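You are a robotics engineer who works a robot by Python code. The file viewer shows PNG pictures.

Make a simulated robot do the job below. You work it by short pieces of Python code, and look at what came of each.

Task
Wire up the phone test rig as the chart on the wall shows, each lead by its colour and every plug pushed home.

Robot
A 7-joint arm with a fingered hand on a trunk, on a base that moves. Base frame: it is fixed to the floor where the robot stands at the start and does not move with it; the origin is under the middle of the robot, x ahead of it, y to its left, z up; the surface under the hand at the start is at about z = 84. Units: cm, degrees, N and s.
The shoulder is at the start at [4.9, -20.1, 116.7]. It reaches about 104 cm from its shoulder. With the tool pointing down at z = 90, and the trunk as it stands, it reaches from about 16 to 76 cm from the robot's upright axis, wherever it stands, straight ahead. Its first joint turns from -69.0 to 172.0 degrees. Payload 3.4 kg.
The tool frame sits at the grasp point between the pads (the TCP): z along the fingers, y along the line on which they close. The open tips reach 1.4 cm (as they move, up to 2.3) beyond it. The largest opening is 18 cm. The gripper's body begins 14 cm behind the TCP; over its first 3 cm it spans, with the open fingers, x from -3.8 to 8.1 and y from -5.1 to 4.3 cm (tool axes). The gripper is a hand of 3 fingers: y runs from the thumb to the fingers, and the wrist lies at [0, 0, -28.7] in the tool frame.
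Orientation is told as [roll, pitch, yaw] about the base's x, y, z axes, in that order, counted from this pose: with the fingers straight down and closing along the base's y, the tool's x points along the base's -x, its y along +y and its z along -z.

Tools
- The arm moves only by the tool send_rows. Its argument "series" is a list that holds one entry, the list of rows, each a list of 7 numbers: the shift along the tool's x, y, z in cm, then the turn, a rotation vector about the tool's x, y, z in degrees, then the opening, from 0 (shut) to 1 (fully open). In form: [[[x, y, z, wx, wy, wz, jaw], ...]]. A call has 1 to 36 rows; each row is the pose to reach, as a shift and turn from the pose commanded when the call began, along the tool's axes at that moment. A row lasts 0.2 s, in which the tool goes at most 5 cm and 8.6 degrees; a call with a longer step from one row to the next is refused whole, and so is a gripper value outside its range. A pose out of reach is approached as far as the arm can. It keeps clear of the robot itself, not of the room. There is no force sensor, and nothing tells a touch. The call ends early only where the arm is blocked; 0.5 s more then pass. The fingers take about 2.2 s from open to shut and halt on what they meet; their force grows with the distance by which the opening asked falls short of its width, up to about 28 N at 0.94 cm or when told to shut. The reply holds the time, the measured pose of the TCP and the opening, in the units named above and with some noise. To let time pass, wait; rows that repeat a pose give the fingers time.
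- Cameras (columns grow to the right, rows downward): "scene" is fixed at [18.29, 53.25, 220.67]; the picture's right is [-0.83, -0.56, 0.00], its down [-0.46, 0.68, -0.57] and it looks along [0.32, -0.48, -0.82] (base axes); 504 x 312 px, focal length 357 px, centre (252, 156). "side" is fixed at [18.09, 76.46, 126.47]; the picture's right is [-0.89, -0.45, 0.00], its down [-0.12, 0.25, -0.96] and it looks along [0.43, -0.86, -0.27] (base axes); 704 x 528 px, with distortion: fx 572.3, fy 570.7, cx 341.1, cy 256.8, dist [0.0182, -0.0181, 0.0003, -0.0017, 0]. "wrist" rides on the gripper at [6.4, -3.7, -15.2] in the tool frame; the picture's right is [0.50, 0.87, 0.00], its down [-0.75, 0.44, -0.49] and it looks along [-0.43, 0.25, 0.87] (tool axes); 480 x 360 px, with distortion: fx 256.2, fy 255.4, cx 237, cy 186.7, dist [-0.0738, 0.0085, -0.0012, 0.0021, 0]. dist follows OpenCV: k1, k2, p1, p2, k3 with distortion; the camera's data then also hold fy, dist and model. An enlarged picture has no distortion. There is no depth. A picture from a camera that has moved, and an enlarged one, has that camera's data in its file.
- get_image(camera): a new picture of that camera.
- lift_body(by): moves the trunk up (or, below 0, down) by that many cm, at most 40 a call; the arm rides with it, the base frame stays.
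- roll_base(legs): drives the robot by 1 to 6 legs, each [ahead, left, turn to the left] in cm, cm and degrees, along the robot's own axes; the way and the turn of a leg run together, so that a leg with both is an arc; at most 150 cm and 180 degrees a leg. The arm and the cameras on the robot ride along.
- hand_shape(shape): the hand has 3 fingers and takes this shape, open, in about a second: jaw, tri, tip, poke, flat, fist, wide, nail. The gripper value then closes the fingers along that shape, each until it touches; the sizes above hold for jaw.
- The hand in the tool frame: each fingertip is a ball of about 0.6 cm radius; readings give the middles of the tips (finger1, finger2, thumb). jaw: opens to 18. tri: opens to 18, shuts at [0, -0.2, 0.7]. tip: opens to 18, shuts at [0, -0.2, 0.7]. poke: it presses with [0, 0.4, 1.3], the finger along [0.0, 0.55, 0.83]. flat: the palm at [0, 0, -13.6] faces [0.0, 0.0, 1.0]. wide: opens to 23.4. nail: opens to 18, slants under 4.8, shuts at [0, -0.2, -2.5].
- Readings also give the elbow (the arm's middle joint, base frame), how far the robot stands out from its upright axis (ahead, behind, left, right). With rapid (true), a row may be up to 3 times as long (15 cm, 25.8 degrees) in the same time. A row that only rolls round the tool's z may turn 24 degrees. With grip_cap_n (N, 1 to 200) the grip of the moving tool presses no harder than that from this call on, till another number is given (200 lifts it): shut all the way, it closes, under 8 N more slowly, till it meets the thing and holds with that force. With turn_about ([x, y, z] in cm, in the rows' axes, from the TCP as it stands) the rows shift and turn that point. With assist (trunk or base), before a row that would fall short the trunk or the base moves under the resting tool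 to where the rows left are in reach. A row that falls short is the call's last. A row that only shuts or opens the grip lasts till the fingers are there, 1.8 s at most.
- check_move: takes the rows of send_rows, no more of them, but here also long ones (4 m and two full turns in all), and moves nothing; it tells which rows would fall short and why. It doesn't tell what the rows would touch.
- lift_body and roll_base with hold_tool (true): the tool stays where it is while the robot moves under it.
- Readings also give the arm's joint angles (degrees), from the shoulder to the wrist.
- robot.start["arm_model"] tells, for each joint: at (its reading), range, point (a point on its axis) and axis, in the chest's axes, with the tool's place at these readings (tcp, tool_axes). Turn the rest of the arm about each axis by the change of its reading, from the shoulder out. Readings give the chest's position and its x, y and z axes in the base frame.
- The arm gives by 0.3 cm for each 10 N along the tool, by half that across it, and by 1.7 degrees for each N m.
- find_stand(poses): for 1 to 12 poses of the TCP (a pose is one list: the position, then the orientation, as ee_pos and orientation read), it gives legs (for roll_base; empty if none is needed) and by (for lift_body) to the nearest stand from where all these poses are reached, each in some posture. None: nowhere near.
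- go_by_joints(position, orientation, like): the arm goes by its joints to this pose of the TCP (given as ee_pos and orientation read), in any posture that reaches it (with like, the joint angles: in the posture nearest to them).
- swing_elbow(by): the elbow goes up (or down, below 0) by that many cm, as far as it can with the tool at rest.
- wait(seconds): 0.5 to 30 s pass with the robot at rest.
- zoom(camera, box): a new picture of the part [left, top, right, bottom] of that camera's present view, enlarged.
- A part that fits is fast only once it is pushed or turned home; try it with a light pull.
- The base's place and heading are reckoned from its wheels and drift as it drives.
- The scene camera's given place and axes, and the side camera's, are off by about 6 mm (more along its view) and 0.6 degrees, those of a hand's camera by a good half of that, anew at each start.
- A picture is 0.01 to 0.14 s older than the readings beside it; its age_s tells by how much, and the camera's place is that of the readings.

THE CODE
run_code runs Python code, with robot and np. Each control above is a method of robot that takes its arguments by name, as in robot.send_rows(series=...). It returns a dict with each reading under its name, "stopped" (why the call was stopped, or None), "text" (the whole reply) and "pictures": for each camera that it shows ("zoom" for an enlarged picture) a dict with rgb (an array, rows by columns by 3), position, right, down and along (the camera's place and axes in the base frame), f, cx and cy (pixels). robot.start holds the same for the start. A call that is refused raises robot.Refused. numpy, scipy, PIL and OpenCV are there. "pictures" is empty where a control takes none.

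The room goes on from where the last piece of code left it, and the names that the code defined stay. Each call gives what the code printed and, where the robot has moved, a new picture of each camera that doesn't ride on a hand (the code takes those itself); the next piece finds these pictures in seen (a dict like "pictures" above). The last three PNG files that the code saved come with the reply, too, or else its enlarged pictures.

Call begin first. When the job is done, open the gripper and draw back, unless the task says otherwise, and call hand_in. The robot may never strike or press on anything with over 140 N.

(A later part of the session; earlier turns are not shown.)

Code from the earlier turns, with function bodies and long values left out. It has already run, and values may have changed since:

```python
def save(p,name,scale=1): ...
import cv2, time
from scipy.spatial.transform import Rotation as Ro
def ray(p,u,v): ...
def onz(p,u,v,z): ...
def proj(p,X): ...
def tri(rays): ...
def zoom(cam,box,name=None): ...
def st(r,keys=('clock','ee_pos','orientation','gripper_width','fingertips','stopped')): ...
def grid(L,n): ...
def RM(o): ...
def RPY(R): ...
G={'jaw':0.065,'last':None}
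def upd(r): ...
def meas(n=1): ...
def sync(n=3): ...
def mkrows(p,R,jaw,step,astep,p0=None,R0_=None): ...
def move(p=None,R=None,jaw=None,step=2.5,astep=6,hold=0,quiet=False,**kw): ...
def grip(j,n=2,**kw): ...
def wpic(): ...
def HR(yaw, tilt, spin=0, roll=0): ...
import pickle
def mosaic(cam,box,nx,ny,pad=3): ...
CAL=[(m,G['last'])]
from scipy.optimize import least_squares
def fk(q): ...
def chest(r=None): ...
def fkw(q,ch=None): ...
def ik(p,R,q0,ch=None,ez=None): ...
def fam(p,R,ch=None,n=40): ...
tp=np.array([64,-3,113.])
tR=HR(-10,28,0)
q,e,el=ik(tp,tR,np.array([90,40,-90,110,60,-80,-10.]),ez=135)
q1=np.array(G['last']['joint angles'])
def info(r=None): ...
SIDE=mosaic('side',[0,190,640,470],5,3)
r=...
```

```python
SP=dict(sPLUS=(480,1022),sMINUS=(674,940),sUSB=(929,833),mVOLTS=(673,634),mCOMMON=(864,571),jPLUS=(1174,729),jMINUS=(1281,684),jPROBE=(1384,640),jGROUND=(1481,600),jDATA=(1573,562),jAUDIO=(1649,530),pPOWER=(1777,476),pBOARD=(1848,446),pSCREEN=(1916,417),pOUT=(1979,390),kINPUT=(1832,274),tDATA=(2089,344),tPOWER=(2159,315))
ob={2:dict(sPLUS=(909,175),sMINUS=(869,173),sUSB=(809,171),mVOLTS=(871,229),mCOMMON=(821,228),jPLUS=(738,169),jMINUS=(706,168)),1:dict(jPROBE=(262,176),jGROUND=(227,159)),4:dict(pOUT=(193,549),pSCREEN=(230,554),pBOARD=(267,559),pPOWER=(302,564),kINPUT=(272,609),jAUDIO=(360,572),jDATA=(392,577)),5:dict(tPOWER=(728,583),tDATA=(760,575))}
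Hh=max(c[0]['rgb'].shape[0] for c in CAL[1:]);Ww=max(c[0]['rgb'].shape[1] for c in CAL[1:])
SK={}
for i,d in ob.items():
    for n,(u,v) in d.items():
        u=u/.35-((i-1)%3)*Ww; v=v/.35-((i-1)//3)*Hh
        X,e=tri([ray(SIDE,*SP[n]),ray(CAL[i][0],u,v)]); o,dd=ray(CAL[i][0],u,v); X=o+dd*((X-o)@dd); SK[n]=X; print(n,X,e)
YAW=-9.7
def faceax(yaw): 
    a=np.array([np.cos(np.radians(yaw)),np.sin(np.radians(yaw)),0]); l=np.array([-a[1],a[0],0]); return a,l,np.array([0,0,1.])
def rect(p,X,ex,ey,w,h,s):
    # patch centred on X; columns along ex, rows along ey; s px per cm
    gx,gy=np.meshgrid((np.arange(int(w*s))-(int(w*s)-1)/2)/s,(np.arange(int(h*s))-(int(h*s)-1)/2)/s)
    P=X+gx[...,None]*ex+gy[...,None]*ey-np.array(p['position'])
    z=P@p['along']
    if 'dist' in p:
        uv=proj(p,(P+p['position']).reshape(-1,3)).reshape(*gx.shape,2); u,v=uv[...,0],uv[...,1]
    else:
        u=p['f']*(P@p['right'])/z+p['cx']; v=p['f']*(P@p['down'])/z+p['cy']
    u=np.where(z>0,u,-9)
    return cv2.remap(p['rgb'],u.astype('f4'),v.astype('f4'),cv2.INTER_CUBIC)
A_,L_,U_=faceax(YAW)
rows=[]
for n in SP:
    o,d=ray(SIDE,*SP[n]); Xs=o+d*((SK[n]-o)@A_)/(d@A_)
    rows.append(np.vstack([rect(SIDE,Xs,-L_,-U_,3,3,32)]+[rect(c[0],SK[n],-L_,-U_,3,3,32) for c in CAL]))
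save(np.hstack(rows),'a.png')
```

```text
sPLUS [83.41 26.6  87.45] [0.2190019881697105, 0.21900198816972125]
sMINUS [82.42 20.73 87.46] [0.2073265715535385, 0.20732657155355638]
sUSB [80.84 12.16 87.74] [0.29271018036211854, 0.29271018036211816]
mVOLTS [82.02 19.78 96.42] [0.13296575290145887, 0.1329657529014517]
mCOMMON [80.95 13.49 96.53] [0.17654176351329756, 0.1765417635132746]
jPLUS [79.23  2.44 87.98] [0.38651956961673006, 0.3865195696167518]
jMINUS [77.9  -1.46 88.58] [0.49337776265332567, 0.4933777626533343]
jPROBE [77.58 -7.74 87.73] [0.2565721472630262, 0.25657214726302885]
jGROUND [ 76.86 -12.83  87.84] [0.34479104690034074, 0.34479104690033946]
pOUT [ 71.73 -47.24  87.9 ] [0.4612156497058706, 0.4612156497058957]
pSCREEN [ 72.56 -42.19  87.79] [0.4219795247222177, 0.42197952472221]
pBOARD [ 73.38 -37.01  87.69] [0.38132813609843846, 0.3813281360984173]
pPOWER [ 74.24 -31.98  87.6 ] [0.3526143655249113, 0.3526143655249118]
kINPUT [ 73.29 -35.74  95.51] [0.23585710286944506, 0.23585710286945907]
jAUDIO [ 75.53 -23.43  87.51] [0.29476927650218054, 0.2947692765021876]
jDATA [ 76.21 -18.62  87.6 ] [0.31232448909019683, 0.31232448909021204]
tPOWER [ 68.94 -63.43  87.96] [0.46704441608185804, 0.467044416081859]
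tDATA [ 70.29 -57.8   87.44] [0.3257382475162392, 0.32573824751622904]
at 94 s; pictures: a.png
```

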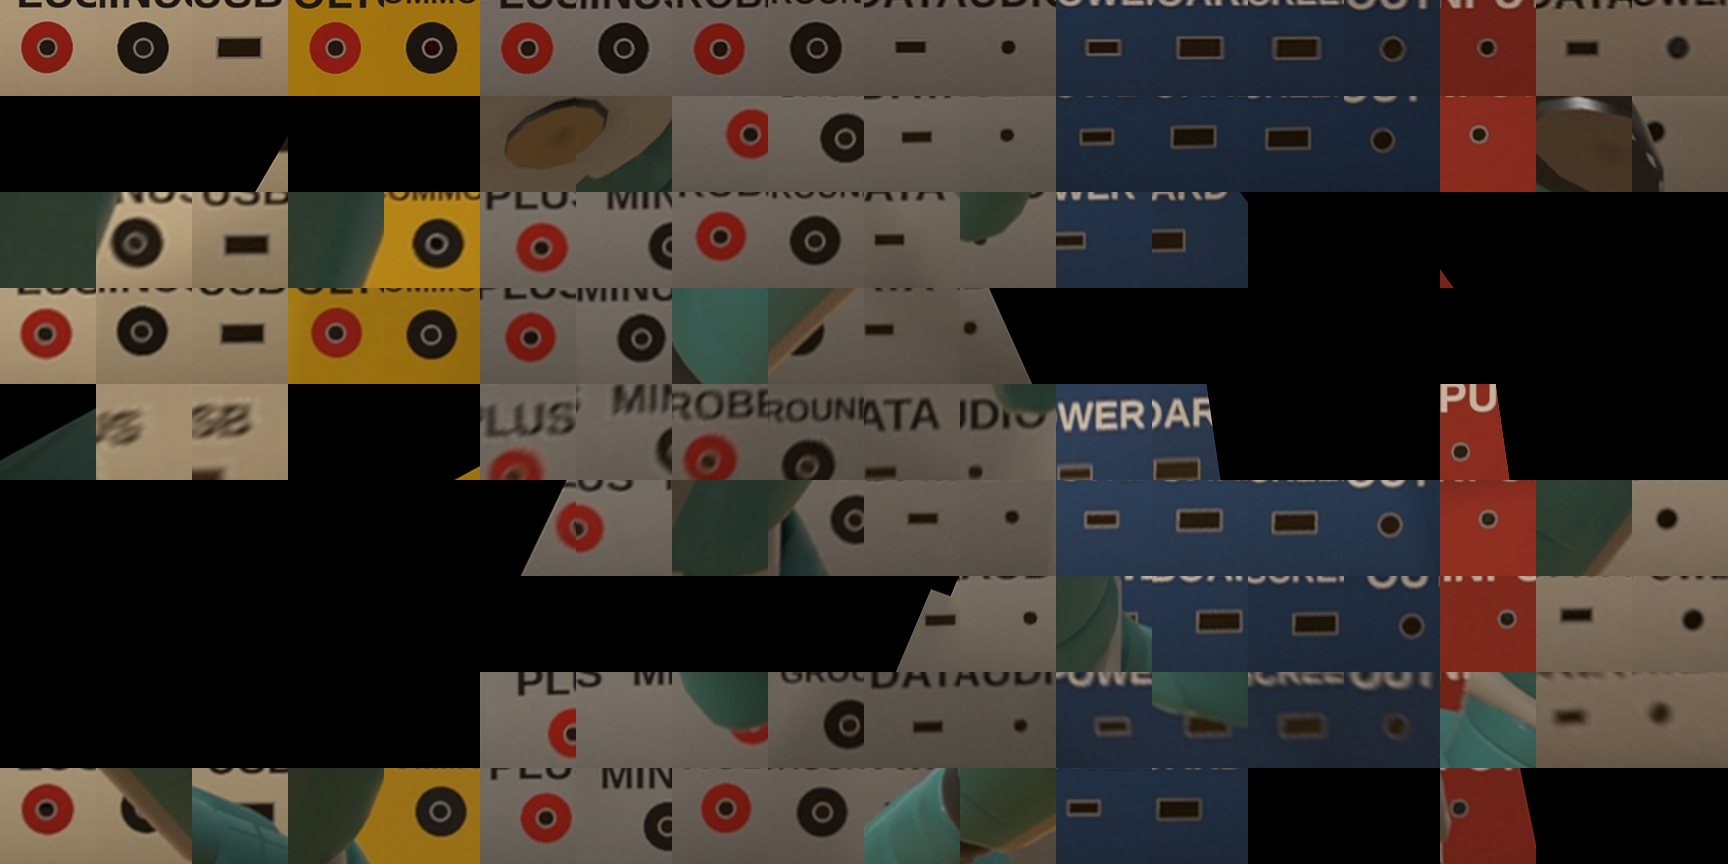

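```python
def subpix(res):
    _,mx,_,(x,y)=cv2.minMaxLoc(res)
    if not(0<x<res.shape[1]-1 and 0<y<res.shape[0]-1): return x,y,-1
    dx=(res[y,x-1]-res[y,x+1])/(2*(res[y,x-1]-2*res[y,x]+res[y,x+1])); dy=(res[y-1,x]-res[y+1,x])/(2*(res[y-1,x]-2*res[y,x]+res[y+1,x]))
    return x+dx,y+dy,mx
def match(p,X,T,win=5.,s=40,ax=None):
    a,l,u=ax or (A_,L_,U_)
    im=rect(p,X,-l,-u,win,win,s)
    x,y,sc=subpix(cv2.matchTemplate(im,T,cv2.TM_CCOEFF_NORMED))
    dx=(x+(T.shape[1]-1)/2-(im.shape[1]-1)/2)/s; dy=(y+(T.shape[0]-1)/2-(im.shape[0]-1)/2)/s
    Xm=X-l*dx-u*dy
    return Xm,proj(p,Xm)[0],sc
TP={};OBS=[]
for n in SP:
    o,d=ray(SIDE,*SP[n]); Xs=o+d*((SK[n]-o)@A_)/(d@A_)
    for it in range(2):
        T=rect(SIDE,Xs,-L_,-U_,2.1,2.1,40); Xm,_,sc=match(SIDE,Xs,T[::-1,::-1].copy(),3); Xs=(Xs+Xm)/2
    T=rect(SIDE,Xs,-L_,-U_,2.1,2.1,40); TP[n]=((T.astype(float)+T[::-1,::-1])/2).astype('uint8')
    OBS.append((-1,n,proj(SIDE,Xs)[0],1.))
SK['jMINUS']=(SK['jPLUS']+SK['jPROBE'])/2
for i,c in enumerate(CAL):
    s=''
    for n in SP:
        Xm,uv,sc=match(c[0],SK[n],TP[n],5.5)
        if sc>0.86: OBS.append((i,n,uv,sc)); s+=' %s:%.2f'%(n,sc)
    print(i,s)
def camR(p): 
    M=np.array([p['right'],p['down'],p['along']]).T; u,_,vt=np.linalg.svd(M); return u@vt
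def adj(p,d):
    R=camR(p); q=dict(p); q['position']=np.array(p['position'])+R@d[:3]; R=R@Ro.from_rotvec(d[3:6],degrees=True).as_matrix()
    q['right'],q['down'],q['along']=R.T; return q
def wadj(p,d,c=(0,0,0)):
    # world motion: shift d[:2], yaw d[2] about c
    Rz=Ro.from_euler('z',d[2],degrees=True).as_matrix(); q=dict(p); c=np.array(c,float)
    q['position']=Rz@(np.array(p['position'])-c)+c+[d[0],d[1],0]
    for k in('right','down','along'): q[k]=Rz@np.array(p[k])
    return q
def pp(p,X):
    X=np.array(X)-p['position']; return np.array([p['f']*(X@p['right'])/(X@p['along'])+p['cx'],p['f']*(X@p['down'])/(X@p['along'])+p['cy']])
def BA(OBS,PT):
    names=list(PT); nv=len(CAL)
    def un(x): return x[:6],x[6:12],x[12:15],x[15:15+6*nv].reshape(nv,6),dict(zip(names,x[15+6*nv:].reshape(-1,3)))
    def cams(x):
        he,sd,dr,pv,P=un(x); C={-1:adj(SIDE,sd)}
        for i in range(nv):
            c=adj(adj(CAL[i][0],pv[i]),he); C[i]=wadj(c,dr,(60,-25,0)) if i==0 else c
        return C,P
    def f(x):
        he,sd,dr,pv,P=un(x); C,P=cams(x)
        r=[(pp(C[i],P[n])-uv)/(0.5 if sc>0.5 else 1.5) for i,n,uv,sc in OBS]
        return np.r_[np.ravel(r),he/[.3,.3,.3,.4,.4,.4],sd/[1.,1,1,1,1,1],dr/[1,1,1.],(pv/[.04,.04,.04,.08,.08,.08]).ravel()]
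    x0=np.r_[np.zeros(15+6*nv),np.ravel([PT[n] for n in names])]
    s=least_squares(f,x0,loss='soft_l1',f_scale=2); 
    cov=np.linalg.inv(s.jac.T@s.jac); sig=np.sqrt(np.diag(cov))
    he,sd,dr,pv,P=un(s.x); C,_=cams(s.x)
    res=s.fun[:2*len(OBS)].reshape(-1,2)
    print('rms',res.std(),'he',he,sig[:6],'\nside',sd,sig[6:12],'drift',dr); print(pv)
    for o,r in zip(OBS,res):
        if np.abs(r).max()>3: print('out',o[:2],r)
    return he,sd,C,P
HE,SD,CC,PT=BA(OBS,SK)
for n in PT: print(n,PT[n],round(PT[n]@A_,2),round(PT[n]@L_,2))
```

```text
0  jPROBE:0.97 jGROUND:0.97 jDATA:0.96 jAUDIO:0.95 pPOWER:0.94 pBOARD:0.95 pSCREEN:0.93 pOUT:0.94 kINPUT:0.97
1  sMINUS:0.92 sUSB:0.98 mCOMMON:0.96 jPLUS:0.96 jMINUS:0.97 jPROBE:0.97 jGROUND:0.96 jDATA:0.93 pPOWER:0.93 pBOARD:0.94
2  sPLUS:0.96 sMINUS:0.96 sUSB:0.98 mVOLTS:0.97 mCOMMON:0.97 jPLUS:0.96 jMINUS:0.96 jDATA:0.97
3  sUSB:0.95 jPLUS:0.90 jMINUS:0.92 jPROBE:0.92 jGROUND:0.95 jDATA:0.94 jAUDIO:0.93 pBOARD:0.90 kINPUT:0.97
4  jGROUND:0.96 jDATA:0.96 jAUDIO:0.94 pPOWER:0.93 pBOARD:0.93 pSCREEN:0.93 pOUT:0.93 kINPUT:0.94 tPOWER:0.97
5  jAUDIO:0.94 pBOARD:0.94 pSCREEN:0.94 pOUT:0.94 kINPUT:0.97 tDATA:0.98 tPOWER:0.96
6  jPLUS:0.97 jMINUS:0.97 jGROUND:0.96 jDATA:0.96 jAUDIO:0.93 tDATA:0.95 tPOWER:0.94
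7  sPLUS:0.97 mCOMMON:0.98 jPLUS:0.97 jMINUS:0.98 jPROBE:0.97 jGROUND:0.97 pPOWER:0.94 pBOARD:0.93
rms 0.1579778583157047 he [ 0.01 -0.43 -0.87  0.24 -0.16 -0.05] [0.05 0.09 0.12 0.08 0.08 0.07] 
side [ 0.35  0.28 -0.09  0.16 -0.24 -0.24] [0.3  0.32 0.29 0.14 0.14 0.19] drift [ 0.04  0.04 -0.16]
[[ 0.   -0.03  0.02  0.06  0.01  0.01]
 [-0.01  0.01 -0.07 -0.02 -0.05  0.03]
 [ 0.01  0.   -0.04  0.01 -0.   -0.01]
 [-0.02  0.03 -0.   -0.07 -0.07  0.02]
 [-0.01 -0.03 -0.02  0.09 -0.   -0.01]
 [ 0.02  0.02 -0.01 -0.06  0.11 -0.05]
 [-0.01  0.02  0.03 -0.04 -0.04 -0.  ]
 [ 0.02 -0.03  0.12  0.04  0.06  0.01]]
sPLUS [82.83 26.89 87.07] 77.12 40.46
sMINUS [81.97 20.94 87.05] 77.27 34.45
sUSB [80.6  12.05 87.07] 77.42 25.46
mVOLTS [81.8  19.97 96.05] 77.27 33.47
mCOMMON [80.84 13.55 96.06] 77.4 26.98
jPLUS [79.12  1.97 87.08] 77.65 15.27
jMINUS [78.38 -2.98 87.08] 77.76 10.27
jPROBE [77.6  -8.13 87.08] 77.86 5.06
jGROUND [ 76.82 -13.36  87.09] 77.98 -0.23
pOUT [ 71.6  -47.73  87.14] 78.62 -34.99
pSCREEN [ 72.39 -42.5   87.13] 78.52 -29.7
pBOARD [ 73.21 -37.17  87.13] 78.42 -24.3
pPOWER [ 73.99 -31.93  87.12] 78.31 -19.0
kINPUT [ 73.4  -35.87  95.12] 78.4 -22.99
jAUDIO [ 75.29 -23.34  87.11] 78.14 -10.32
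jDATA [ 76.01 -18.59  87.1 ] 78.06 -5.52
tPOWER [ 69.06 -64.52  87.16] 78.94 -51.97
tDATA [ 70.11 -57.62  87.15] 78.81 -44.98
at 94 s; pictures: none, as the robot has not moved
```

```python
SK=dict(PT); P_=np.array(list(SK.values()))
k=np.polyfit(P_[:,1],P_[:,0],1); YAW=-np.degrees(np.arctan(k[0])); A_,L_,U_=faceax(YAW); print(YAW,(P_@A_).round(2))
FA=(P_@A_).mean()
def W(p): return adj(p,HE)
def SDc(p): return adj(p,SD)
SIDEc=SDc(SIDE)
def onface(p,u,v,a=None):
    o,d=ray(p,u,v); return o+d*((FA if a is None else a)-o@A_)/(d@A_)
for n,uv in dict(supBL=(338,1191),supBR=(1042,877),supTL=(291,886),jigBL=(1109,843),jigTL=(1099,624),jigTR=(1693,400),jigBR=(1694,581),prTL=(1733,383),prTR=(2011,281),prBR=(2009,439),spkTL=(1785,168),spkTR=(1951,120),metTL=(329,567),metTR=(955,391),tTL=(2048,267),tTR=(2196,210),tBL=(2043,421)).items():
    X=onface(SIDEc,*uv); print(n,X,round(X@L_,2))
def ruler(im,s,step=1):
    im=im.copy(); h,w=im.shape[:2]
    for k in range(-40,41):
        x=int(round((w-1)/2+k*step*s)); y=int(round((h-1)/2+k*step*s)); ln=14 if k==0 else 7
        if 0<=x<w: im[:ln,x]=(0,255,255); im[-ln:,x]=(0,255,255)
        if 0<=y<h: im[y,:ln]=(0,255,255); im[y,-ln:]=(0,255,255)
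    return im
ex,ey=np.array([0,-1.,0]),np.array([-1.,0,0])
save(np.vstack([ruler(rect(CC[i],np.array([57,-24,84.6]),ex,ey,44,17,30),30) for i in (3,6,0)]),'a.png')
```

```text
-8.57571980949287 [77.9  77.93 77.91 77.91 77.92 77.94 77.94 77.95 77.96 77.92 77.92 77.93 77.92 77.93 77.92 77.93 77.91 77.91]
supBL [83.51 31.18 84.04] 43.29
supBR [79.99  7.85 83.96] 19.69
supTL [83.52 31.25 92.76] 43.36
jigBL [79.57  5.03 84.1 ] 16.84
jigTL [79.54  4.87 91.72] 16.67
jigTR [ 74.85 -26.23  91.82] -14.77
jigBR [ 74.85 -26.21  84.07] -14.76
prTL [ 74.45 -28.9   91.91] -17.47
prTR [ 71.22 -50.31  91.86] -39.13
prBR [ 71.2  -50.45  84.1 ] -39.27
spkTL [ 73.91 -32.48 100.31] -21.1
spkTR [ 72.03 -44.96 100.34] -33.71
metTL [ 83.21  29.21 100.71] 41.29
metTR [ 80.28   9.8  100.72] 21.66
tTL [ 70.72 -53.61  91.87] -42.46
tTR [ 68.54 -68.11  91.97] -57.13
tBL [ 70.74 -53.51  84.24] -42.37
at 94 s; pictures: a.png
```

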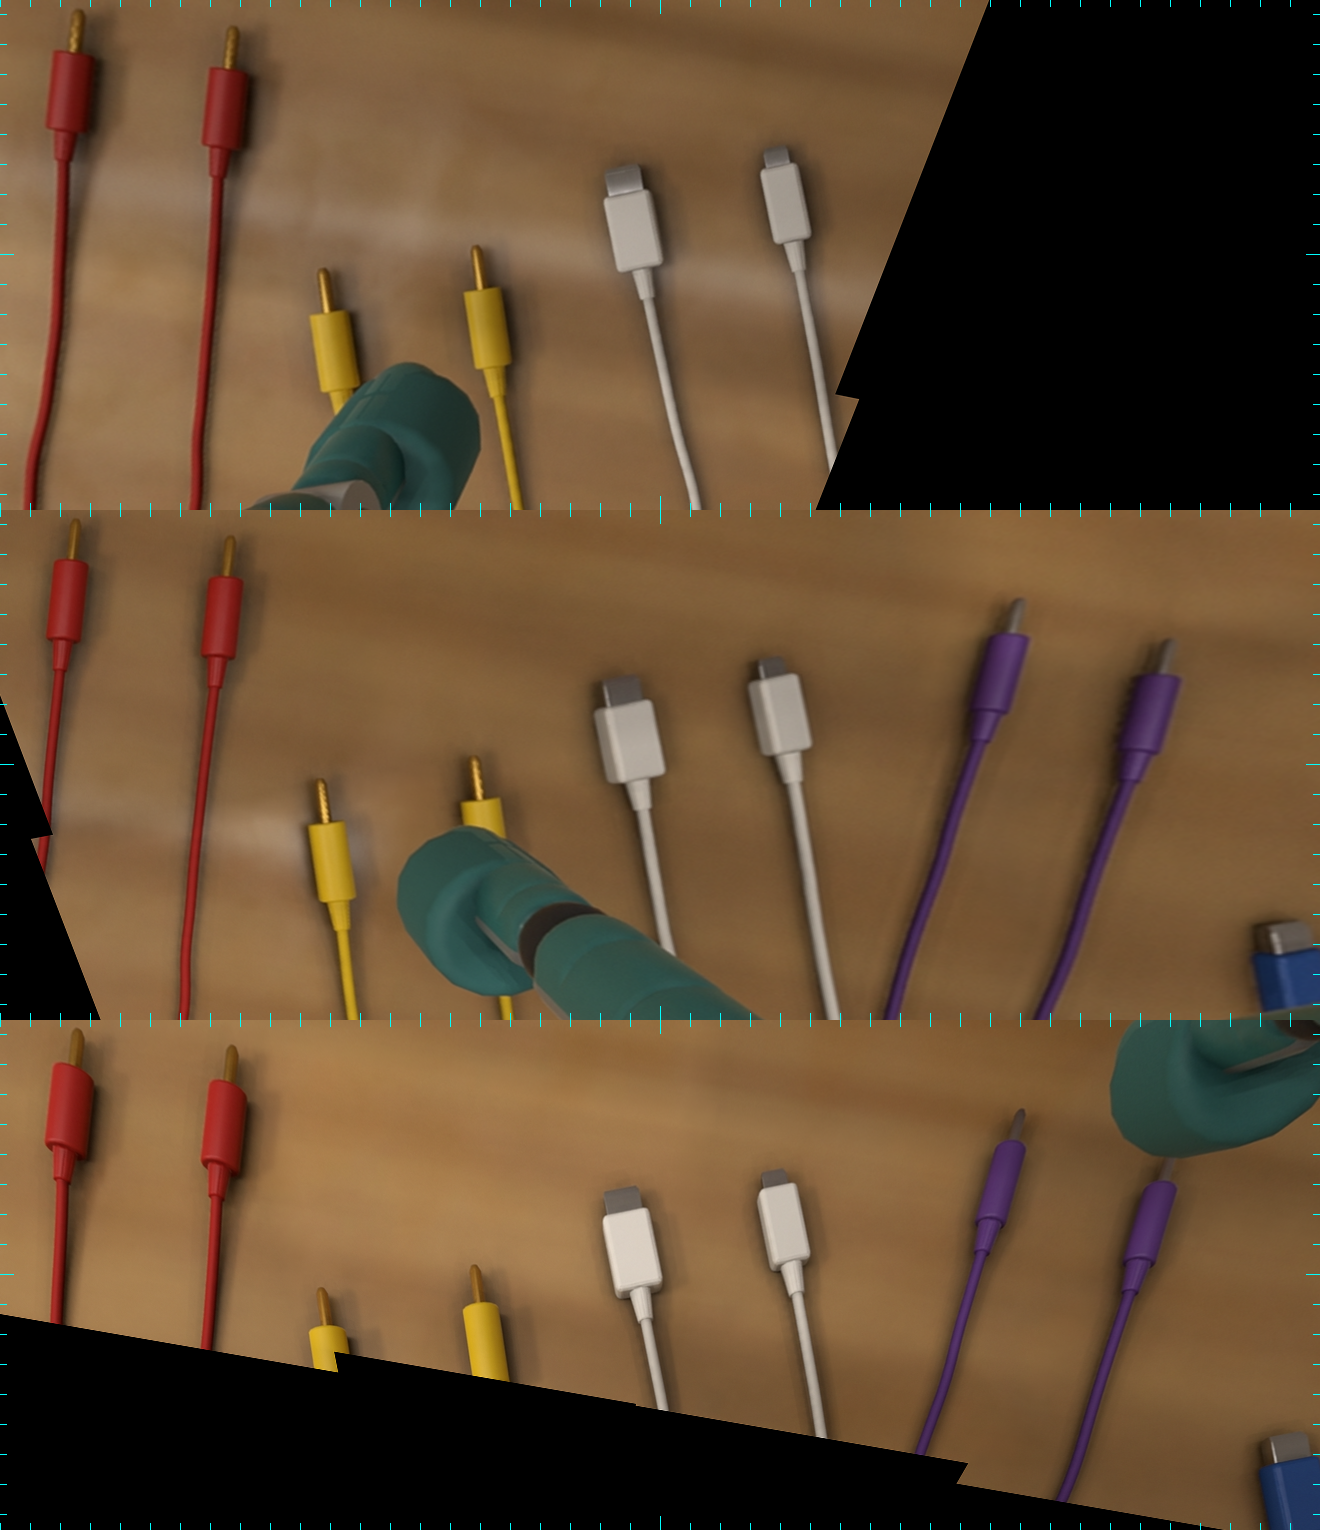

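```python
grip(0.15)
move([64,-10,98],HR(YAW,30,0))
R_=HR(YAW,30,30)
r=move([67,-19,92],R_); info()
def tipsw(r=None):
    r=r or G['last']; return np.array(r['ee_pos'])+np.array(r['fingertips'])@RM(r['orientation']).T
def look(cam,X,size,name=None):
    # zoom centred on a world point; size = width of view in cm
    if cam=='wrist':
        r=G['last']; R=RM(r['orientation']); c0=robot.start['pictures']['wrist']; Rs=RM(robot.start['orientation']); T=R@Rs.T
        p=dict(c0); p['position']=np.array(r['ee_pos'])+T@(c0['position']-np.array(robot.start['ee_pos']))
        for k in('right','down','along'): p[k]=T@c0[k]
        p=adj(p,HE); Wd,Hd=480,360
    else:
        p=robot.start['pictures'][cam]; p=adj(p,SD) if cam=='side' else p; Wd,Hd=(704,528) if cam=='side' else (504,312)
    u,v=proj(p,X)[0]; w=min(Wd,max(size*p['f']/((np.array(X)-p['position'])@p['along']),Wd/12)); h=w*Hd/Wd
    l=np.clip(u-w/2,0,Wd-w); t=np.clip(v-h/2,0,Hd-h)
    z=zoom(cam,[l,t,l+w,t+h]); z['cam']=cam
    z=W(z) if cam=='wrist' else SDc(z) if cam=='side' else z
    if name: save(z,name+'.png')
    return z
move([67,-19,88],R_); print(tipsw())
ims=[]
for z in np.arange(87.4,85.9,-0.2):
    r=move([67,-19,z],R_,quiet=True); t=tipsw(); e=np.array(r['ee_pos'])-G['p']
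    print(round(z,2),e,t[:,2],r['fingertips'][0])
    if abs(z-87)<.01: e0=e
    if z<87 and (e[2]-e0[2]>0.2 or r['fingertips'][0][2]<0.45): break
look('side',G['p'],14,'a')
```

```text
at [64.19 -9.91 98.12] [  0.7 -30.2  -8.9] err [0.19 0.09 0.12] [ 0.57 -0.29  0.03] w 2.58
at [ 66.98 -19.15  92.09] [-16.2 -25.8  25. ] err [-0.02 -0.15  0.09] [-0.02 -0.17 -0.16] w 2.58
[87.5, 63.4, -120.1, 105.7, 44.0, -46.2, -44.0] el [24.01, -33.31, 132.67] out [67.5, 27.8, 26.9, 62.1] base [1.45, 19.92, 0.2] ch [2.54, 19.11, 135.34]
at [ 67.14 -18.89  88.2 ] [-16.2 -25.8  25. ] err [0.14 0.11 0.2 ] [-0.02 -0.17 -0.16] w 2.58
[[ 65.81 -18.64  86.62]
 [ 68.57 -17.34  88.07]
 [ 68.02 -20.8   88.17]]
87.4 [0.15 0.09 0.07] [85.89 87.34 87.44] [1.68, 1.02, 0.68]
87.2 [0.22 0.1  0.06] [85.68 87.13 87.23] [1.68, 1.02, 0.68]
87.0 [ 0.06  0.12 -0.03] [85.39 86.84 86.94] [1.68, 1.02, 0.68]
86.8 [ 0.07 -0.05  0.03] [85.25 86.7  86.8 ] [1.68, 1.02, 0.68]
86.6 [0.04 0.08 0.08] [85.1  86.55 86.65] [1.68, 1.02, 0.68]
86.4 [ 0.1  -0.07  0.05] [84.87 86.32 86.42] [1.68, 1.02, 0.68]
86.2 [ 0.11  0.04 -0.05] [84.57 86.02 86.12] [1.68, 1.02, 0.68]
86.0 [0.12 0.02 0.06] [84.57 85.93 86.03] [1.58, 0.93, 0.66]
at 106 s; pictures: scene, side, a.png
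```

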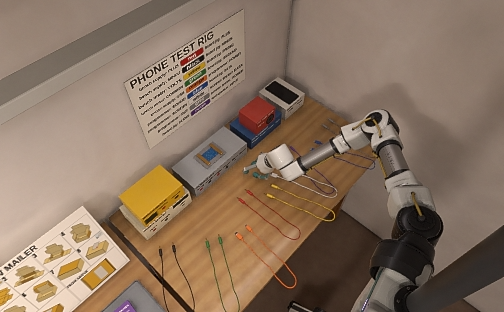

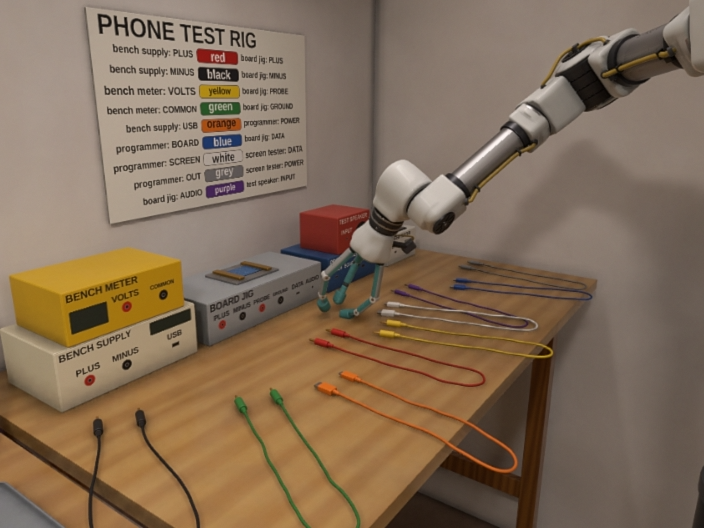

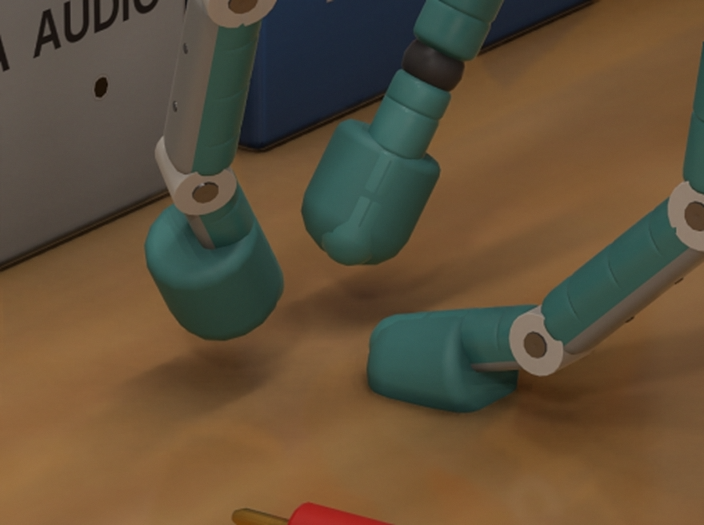

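```python
move([66,-19,94]); move([60,-10,112],HR(YAW,30,-30)); info()
def scmos(): return mosaic('scene',[130,90,400,312],3,3)
def topmap(m=None,name='a',s=12,c=(55,-3),w=140,h=66):
    m=m or scmos()
    X=c[0]*A_+c[1]*L_+84.3*U_
    im=rect(m,X,-L_,-A_,w,h,s).copy()
    for l in range(-70,71,10):
        x=int((im.shape[1]-1)/2-(l-c[1])*s); cv2.putText(im,str(l),(x-10,14),0,.45,(0,255,255),1); im[16:26,max(0,min(x,im.shape[1]-1))]=(0,255,255)
    for a in range(20,91,10):
        y=int((im.shape[0]-1)/2-(a-c[0])*s); cv2.putText(im,str(a),(2,y+4),0,.45,(0,255,255),1)
    if name: save(im,name+'.png')
    return m
SC=topmap()
```

```text
at [ 66.   -18.86  94.14] [-16.1 -25.9  25.1] err [0.   0.14 0.14] [ 0.1  -0.22 -0.01] w 2.6
at [ 60.09 -10.07 111.98] [ 16.5 -25.7 -42.5] err [ 0.09 -0.07 -0.02] [ 0.24 -0.27 -0.06] w 2.6
[99.1, 68.5, -103.3, 131.5, 59.5, -75.6, 16.7] el [21.16, -35.08, 137.49] out [61.8, 27.8, 26.9, 62.8] base [1.44, 19.92, 0.2] ch [2.53, 19.18, 135.69]
at 110 s; pictures: scene, side, a.png
```

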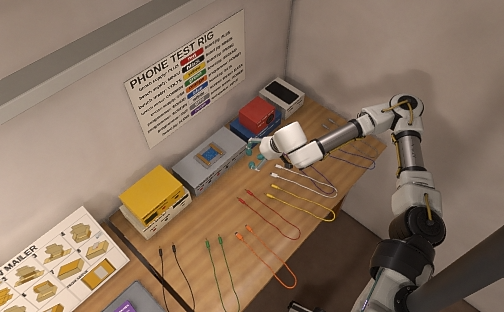

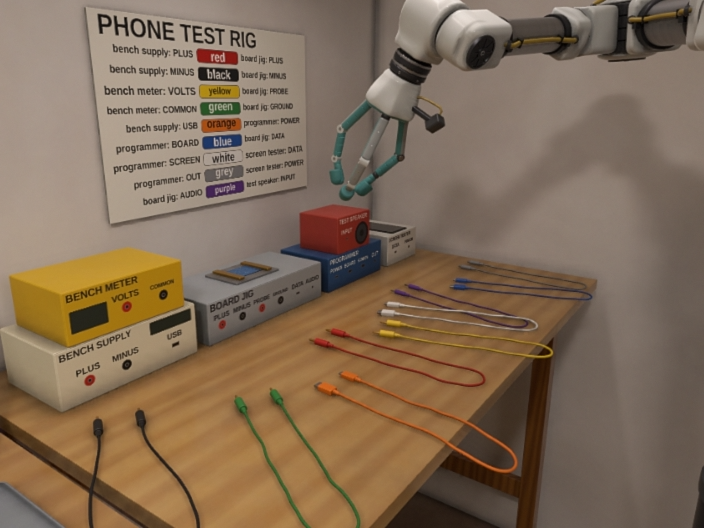

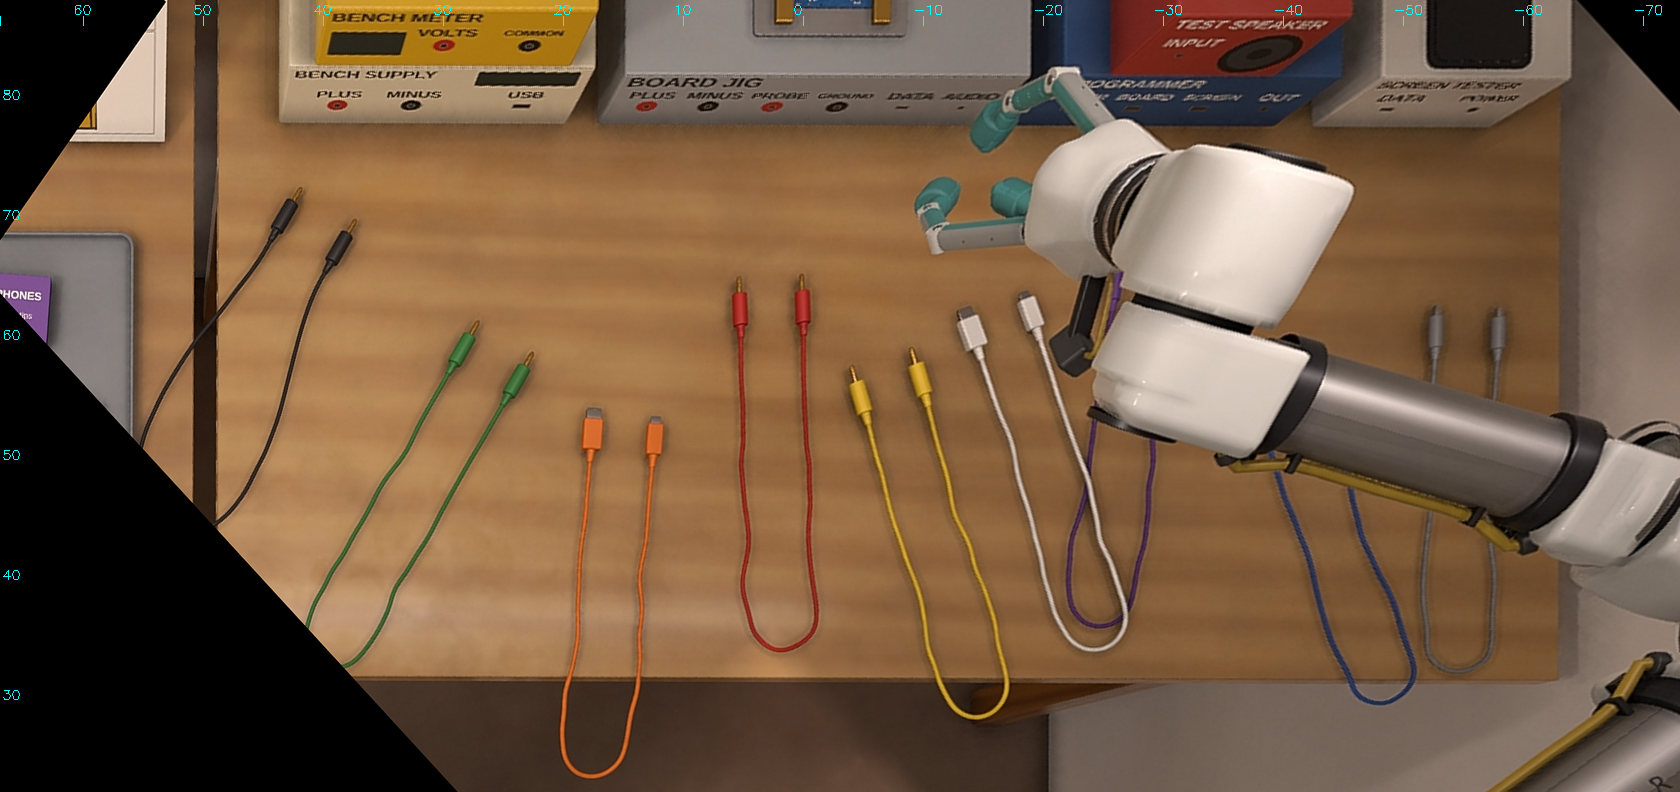

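```python
TZ=84.0
def gpose(front,yaw,th=47,back=2.0,halfw=0.6,zb=0.68,spin=-30):
    # front: centre of the plug body's front face; returns the TCP pose
    a,l,u=faceax(yaw); R=HR(yaw,th,spin); rs=(halfw+0.6)/0.866
    Pn=np.array([front[0],front[1],TZ+zb])-a*back
    C=Pn+rs/2*(np.cos(np.radians(th))*a+np.sin(np.radians(th))*u)
    return C-0.7*R[:,2],R
tip=np.array([65.18,-4.55,84.6]); yaw=-5.5; front=tip-1.4*faceax(yaw)[0]
gp,gR=gpose(front,yaw); print(gp,RPY(gR))
grip(0.14)
move(gp+[0,0,10],gR); info()
r=move(gp+[0,0,3],gR); info(); print(tipsw(),r['fingertips'])
a=look('wrist',front,14); b=look('side',front+[0,0,2],16); save(grid([a['rgb'],b['rgb']],2),'a.png')
save(wpic(),'b.png',1.5)
```

```text
[61.76 -4.22 85.66] [ 28.2  -39.3  -45.75]
at [61.75 -4.05 95.95] [ 28.6 -39.3 -45.9] err [-0.01  0.17  0.29] [ 0.22 -0.22  0.1 ] w 2.51
[75.3, 59.8, -116.5, 124.8, 5.8, -65.4, 44.0] el [25.07, -31.96, 127.88] out [62.2, 27.7, 26.9, 60.3] base [1.45, 19.92, 0.2] ch [2.5, 19.11, 135.08]
at [61.82 -4.28 88.76] [ 28.7 -39.3 -45.9] err [ 0.06 -0.06  0.1 ] [ 0.27 -0.28  0.17] w 2.51
[68.0, 56.1, -117.7, 115.7, -2.2, -61.1, 50.0] el [25.67, -30.58, 124.75] out [62.2, 27.7, 26.9, 59.2] base [1.45, 19.92, 0.2] ch [2.45, 19.25, 135.35]
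[[61.87 -2.65 87.62]
 [63.68 -4.41 89.75]
 [61.54 -5.88 87.56]] [[1.6, 0.95, 0.7], [-1.7, 1.04, 0.7], [0.02, -1.89, 0.71]]
at 114 s; pictures: scene, side, a.png, b.png
```

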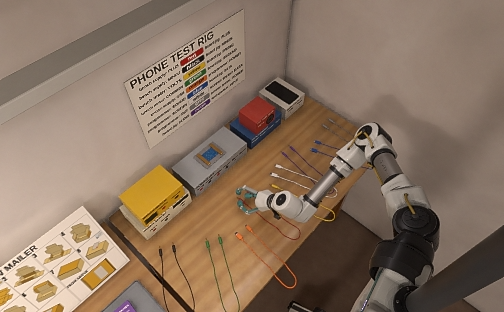

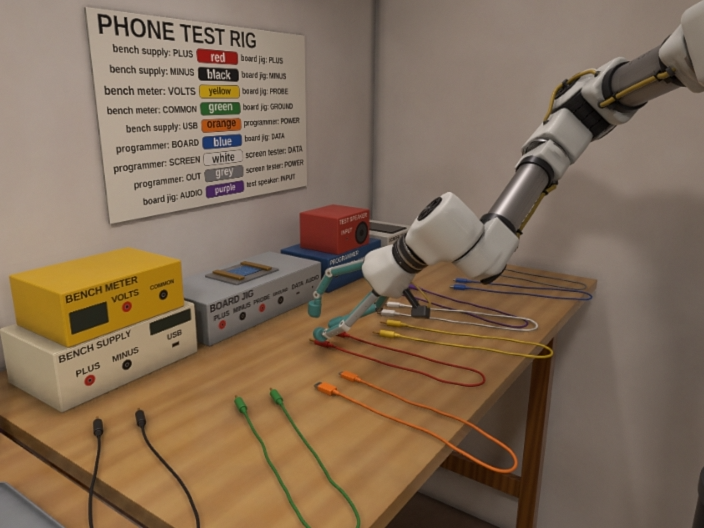

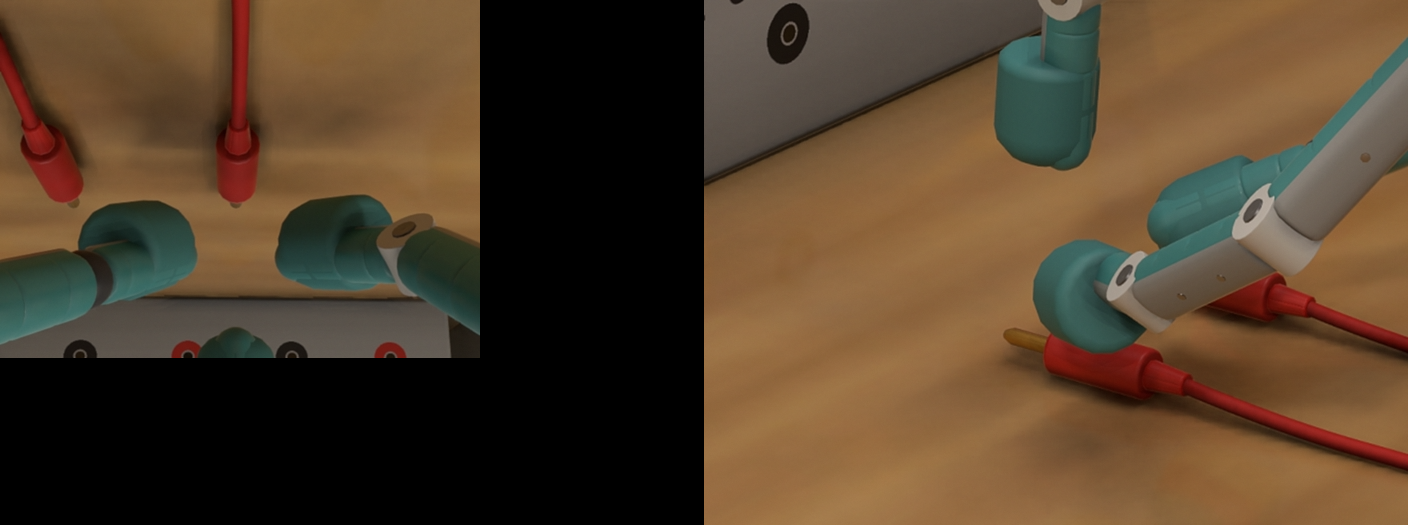

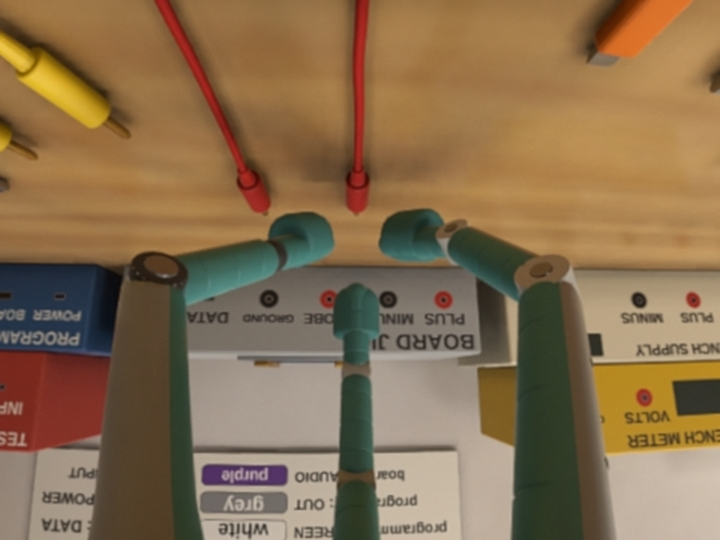

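```python
move(gp+[0,0,1],gR,step=1)
r=move(gp+[0,0,0.08],gR,step=.5); print(tipsw())
for j in [0.10,0.07,0.05,0.03]:
    r=grip(j); print(j,r['gripper_width'],r['fingertips'],r['ee_pos']); 
print(tipsw())
a=look('wrist',front,9); b=look('side',front,10)
r=move(gp+[0,0,3],gR,step=.8); print(r['fingertips'])
f2=front+[0,0,3]
c=look('wrist',f2,9); d=look('side',f2,10)
save(grid([a['rgb'],b['rgb'],c['rgb'],d['rgb']],2),'a.png')
```

```text
at [61.84 -4.21 86.79] [ 28.7 -39.3 -45.9] err [0.08 0.01 0.13] [ 0.27 -0.28  0.17] w 2.51
at [61.85 -4.15 85.89] [ 28.7 -39.4 -45.9] err [0.09 0.07 0.15] [ 0.2  -0.35  0.17] w 2.52
[[61.9  -2.52 84.75]
 [63.71 -4.28 86.88]
 [61.57 -5.67 84.79]]
0.1 1.46 [[1.14, 0.68, 0.67], [-1.13, 0.7, 0.72], [0.03, -1.32, 0.73]] [61.79, -4.2, 85.8]
0.07 0.95 [[0.9, 0.62, 0.68], [-0.6, 0.3, 0.66], [-0.01, -1.17, 0.73]] [61.82, -4.24, 85.81]
0.05 0.69 [[0.57, 0.57, 0.57], [-0.38, 0.21, 0.51], [-0.04, -0.86, 0.71]] [61.91, -4.32, 85.97]
0.03 0.77 [[0.58, 0.59, 0.71], [-0.31, 0.22, 0.55], [-0.04, -0.83, 0.57]] [61.89, -4.31, 85.95]
[[62.34 -3.55 85.32]
 [62.55 -4.34 85.86]
 [61.98 -5.06 85.28]]
at [61.81 -4.22 88.67] [ 28.7 -39.4 -45.9] err [0.05 0.   0.01] [ 0.2  -0.35  0.17] w 0.48
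[[0.74, 0.44, 0.79], [-0.76, 0.39, 0.74], [0.02, -0.92, 0.71]]
at 123 s; pictures: scene, side, a.png
```

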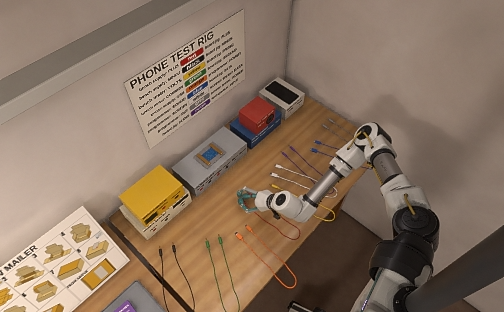

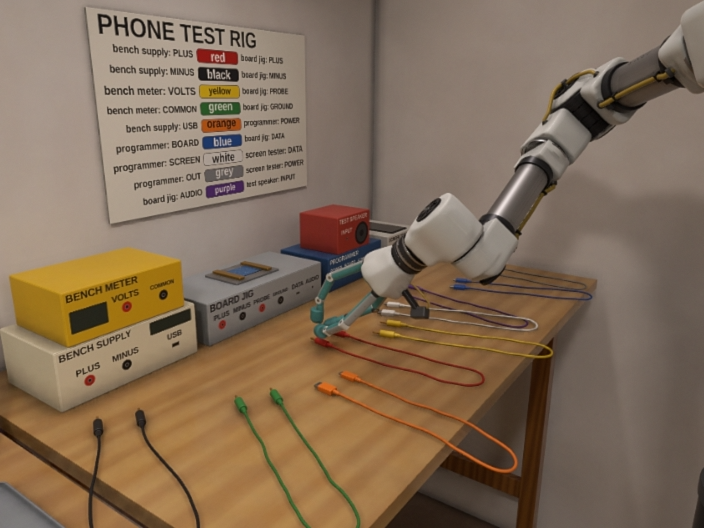

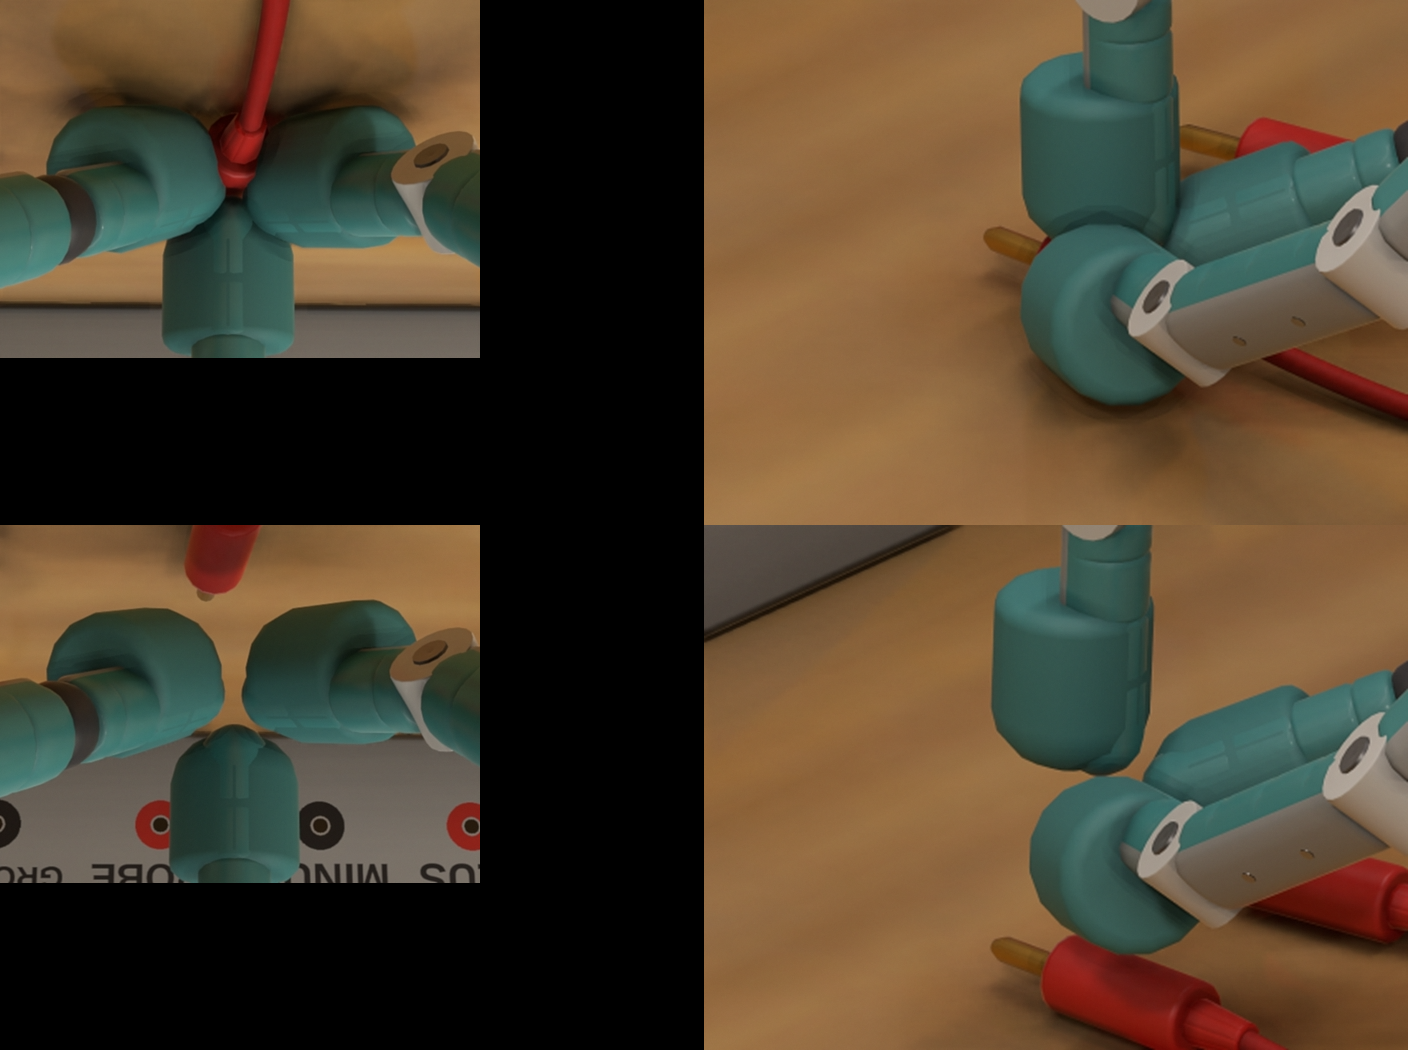

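```python
from scipy.optimize import minimize
from scipy.ndimage import map_coordinates, gaussian_filter
def ring(x,r,n=24): t=np.arange(n)*2*np.pi/n; return np.c_[np.full(n,x),r*np.cos(t),r*np.sin(t)]
def rrect(x,w,h,c):
    P=[]
    for sy,sz,t0 in[(1,1,0),(-1,1,90),(-1,-1,180),(1,-1,270)]:
        for t in np.radians(t0+np.array([0,30,60,90])): P.append([x,sy*(w/2-c)+c*np.cos(t),sz*(h/2-c)+c*np.sin(t)])
    return np.array(P)
PL={'ban':dict(d=1.15,pin=1.42,pd=.4,L=2.65),'aud':dict(d=1.0,pin=1.2,pd=.35,L=2.65),'bar':dict(d=1.05,pin=.9,pd=.55,L=2.65),
    'A':dict(w=1.52,h=.9,pin=.9,pw=1.2,ph=.45,L=2.65),'C':dict(w=1.22,h=.75,pin=.65,pw=.83,ph=.28,L=2.65)}
def model(k,**ov):
    m={**PL[k],**ov}; L=m['L']
    if 'd' in m:
        r=m['d']/2; body=np.vstack([ring(0,r-.06),ring(-.06,r),ring(-L+.06,r),ring(-L,r-.06)])
        pr=m['pd']/2; pin=np.vstack([ring(0,pr),ring(m['pin']-.27,pr),ring(m['pin']-.03,pr*.5),ring(m['pin'],pr*.3)])
    else:
        w,h=m['w'],m['h']; body=np.vstack([rrect(0,w-.16,h-.16,.08),rrect(-.1,w,h,.14),rrect(-L+.1,w,h,.14),rrect(-L,w-.16,h-.16,.08)])
        pin=np.vstack([rrect(0,m['pw'],m['ph'],.02),rrect(m['pin']-.15,m['pw'],m['ph'],.02),rrect(m['pin'],m['pw']-.14,m['ph']-.14,.02)])
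    rel=np.vstack([ring(-L,m.get('r0',.33)),ring(-L-1.0,m.get('r1',.235))])
    return dict(body=body,pin=pin,rel=rel)
def PR(yaw,pitch=0,roll=0): return Ro.from_euler('xyz',[roll,-pitch,yaw],degrees=True).as_matrix()   # pitch>0: nose up
def ppn(p,X):
    X=X-p['position']; z=X@p['along']; return np.c_[p['f']*(X@p['right'])/z+p['cx'],p['f']*(X@p['down'])/z+p['cy']]
def hulls(p,M,X,R,parts=('body','rel','pin')):
    return [cv2.convexHull(ppn(p,M[k]@R.T+X).astype('f4'))[:,0] for k in parts]
def overlay(p,M,X,R,sc=1,col=(0,255,255),crop=None):
    im=cv2.resize(p['rgb'],None,fx=sc,fy=sc,interpolation=cv2.INTER_CUBIC) if sc!=1 else p['rgb'].copy()
    o=im.copy(); H=hulls(p,M,X,R)
    for h in H: cv2.polylines(o,[np.round(((h+.5)*sc-.5)*16).astype('i4')],True,col,1,cv2.LINE_AA,4)
    im=cv2.addWeighted(im,.4,o,.6,0)
    if crop:
        c=((np.vstack(H).min(0)+np.vstack(H).max(0))/2*sc).astype(int); im=np.pad(im,((crop[1],)*2,(crop[0],)*2,(0,0)))
        im=im[c[1]+crop[1]//2:c[1]+crop[1]//2+crop[1],c[0]+crop[0]//2:c[0]+crop[0]//2+crop[0]]
    return im
def hsv(p):
    h=cv2.cvtColor(cv2.GaussianBlur(p['rgb'],(0,0),.6).astype('f4')/255,cv2.COLOR_RGB2HSV); return h[...,0],h[...,1],h[...,2]
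def cmask(p,c):
    h,s,v=hsv(p)
    teal=(h>150)&(h<195)&(s>.2)
    m={'red':((h<14)|(h>340))&(s>.55),'orange':(h>12)&(h<28.5)&(s>.76),'yellow':(h>39)&(h<60)&(s>.68),'green':(h>75)&(h<145)&(s>.35),'blue':(h>200)&(h<245)&(s>.3),
       'purple':(h>255)&(h<320)&(s>.25),'white':(s<.33)&(v>.36),'grey':(s<.33)&(v>.13),'black':(s<.45)&(v<.24)}[c]
    return np.where(m&~teal,1.,np.where(teal,0,-1.)).astype('f4')
def regscore(p,Sm,M,X,R):
    H=hulls(p,M,X,R,('body','rel')); a=np.vstack(H); x0,y0=np.maximum(np.floor(a.min(0)).astype(int)-2,0); x1,y1=np.minimum(np.ceil(a.max(0)).astype(int)+3,Sm.shape[::-1])
    if x1<=x0 or y1<=y0: return -1
    k=4; m=np.zeros(((y1-y0)*k,(x1-x0)*k),'u1')
    for h in H: cv2.fillConvexPoly(m,np.round(((h-[x0,y0]+.5)*k-.5)*16).astype('i4'),255,cv2.LINE_8,4)
    m=cv2.resize(m,(x1-x0,y1-y0),interpolation=cv2.INTER_AREA)/255
    return (m*Sm[y0:y1,x0:x1]).sum()/cv2.contourArea(H[0]) if p.get('norm') is None else (m*Sm[y0:y1,x0:x1]).sum()/p['norm']
def fit_table(views,k,c,front,yaw,free=(),spread=0.,dims=()):
    z0=TZ+PL[k].get('d',PL[k].get('h'))/2; Ss=[cmask(p,c) for p in views]; M0=model(k)
    V=[dict(p,norm=cv2.contourArea(hulls(p,M0,np.r_[front[:2],z0],PR(yaw))[0])) for p in views]
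    def un(x):
        ex=dict(zip(list(free)+list(dims),x[3:])); M=model(k,**{d:PL[k].get(d,{'r0':.33,'r1':.235}.get(d))+ex[d] for d in dims}) if dims else M0
        R=PR(yaw+x[2]*20,ex.get('pitch',0)*20,ex.get('roll',0)*40)
        mid=np.r_[front[:2],z0]-PR(yaw)[:,0]*1.5+[x[0],x[1],ex.get('z',0)]
        return M,mid+R[:,0]*1.5,R,ex
    f=lambda x:-sum(regscore(p,s,*un(x)[:3]) for p,s in zip(V,Ss))
    n=3+len(free)+len(dims); x=np.zeros(n)
    if spread:
        g=np.arange(-spread,spread+.01,.5); x=min((np.r_[a,b,d,np.zeros(n-3)] for a in g for b in g for d in(-1,0,1)),key=f)
    for s in(.25,.06):
        x=minimize(f,x,method='Nelder-Mead',options=dict(initial_simplex=np.vstack([x,x+s*np.eye(n)]),xatol=.004,fatol=1e-4)).x
    M,X,R,ex=un(x); return X,yaw+x[2]*20,R,-f(x)/len(V),ex,M
grip(0.14)
move(gp+[0,0,5],gR)
a=look('wrist',front-[1.5,0,0],9); b=look('side',front-[1.5,0,0],10)
X,yw,R,sc,ex,M=fit_table([a,b],'ban','red',front,yaw,free=('z','pitch'),spread=1,dims=('d','L','r0','r1')); print(X,yw,sc,ex)
save(grid([overlay(a,M,X,R,1.45),overlay(b,M,X,R)],2),'a.png')
```

```text
at [61.76 -4.29 90.73] [ 28.7 -39.4 -45.9] err [ 0.   -0.07  0.07] [ 0.2  -0.35  0.17] w 2.44
[63.91 -4.84 84.48] -13.378133649956046 1.0807646691387978 {'z': np.float64(-0.10796290021377417), 'pitch': np.float64(0.030444703379049823), 'd': np.float64(0.010179332742222904), 'L': np.float64(0.12668794155790816), 'r0': np.float64(0.0012947572369080423), 'r1': np.float64(0.010223940161237892)}
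at 125 s; pictures: scene, side, a.png
```

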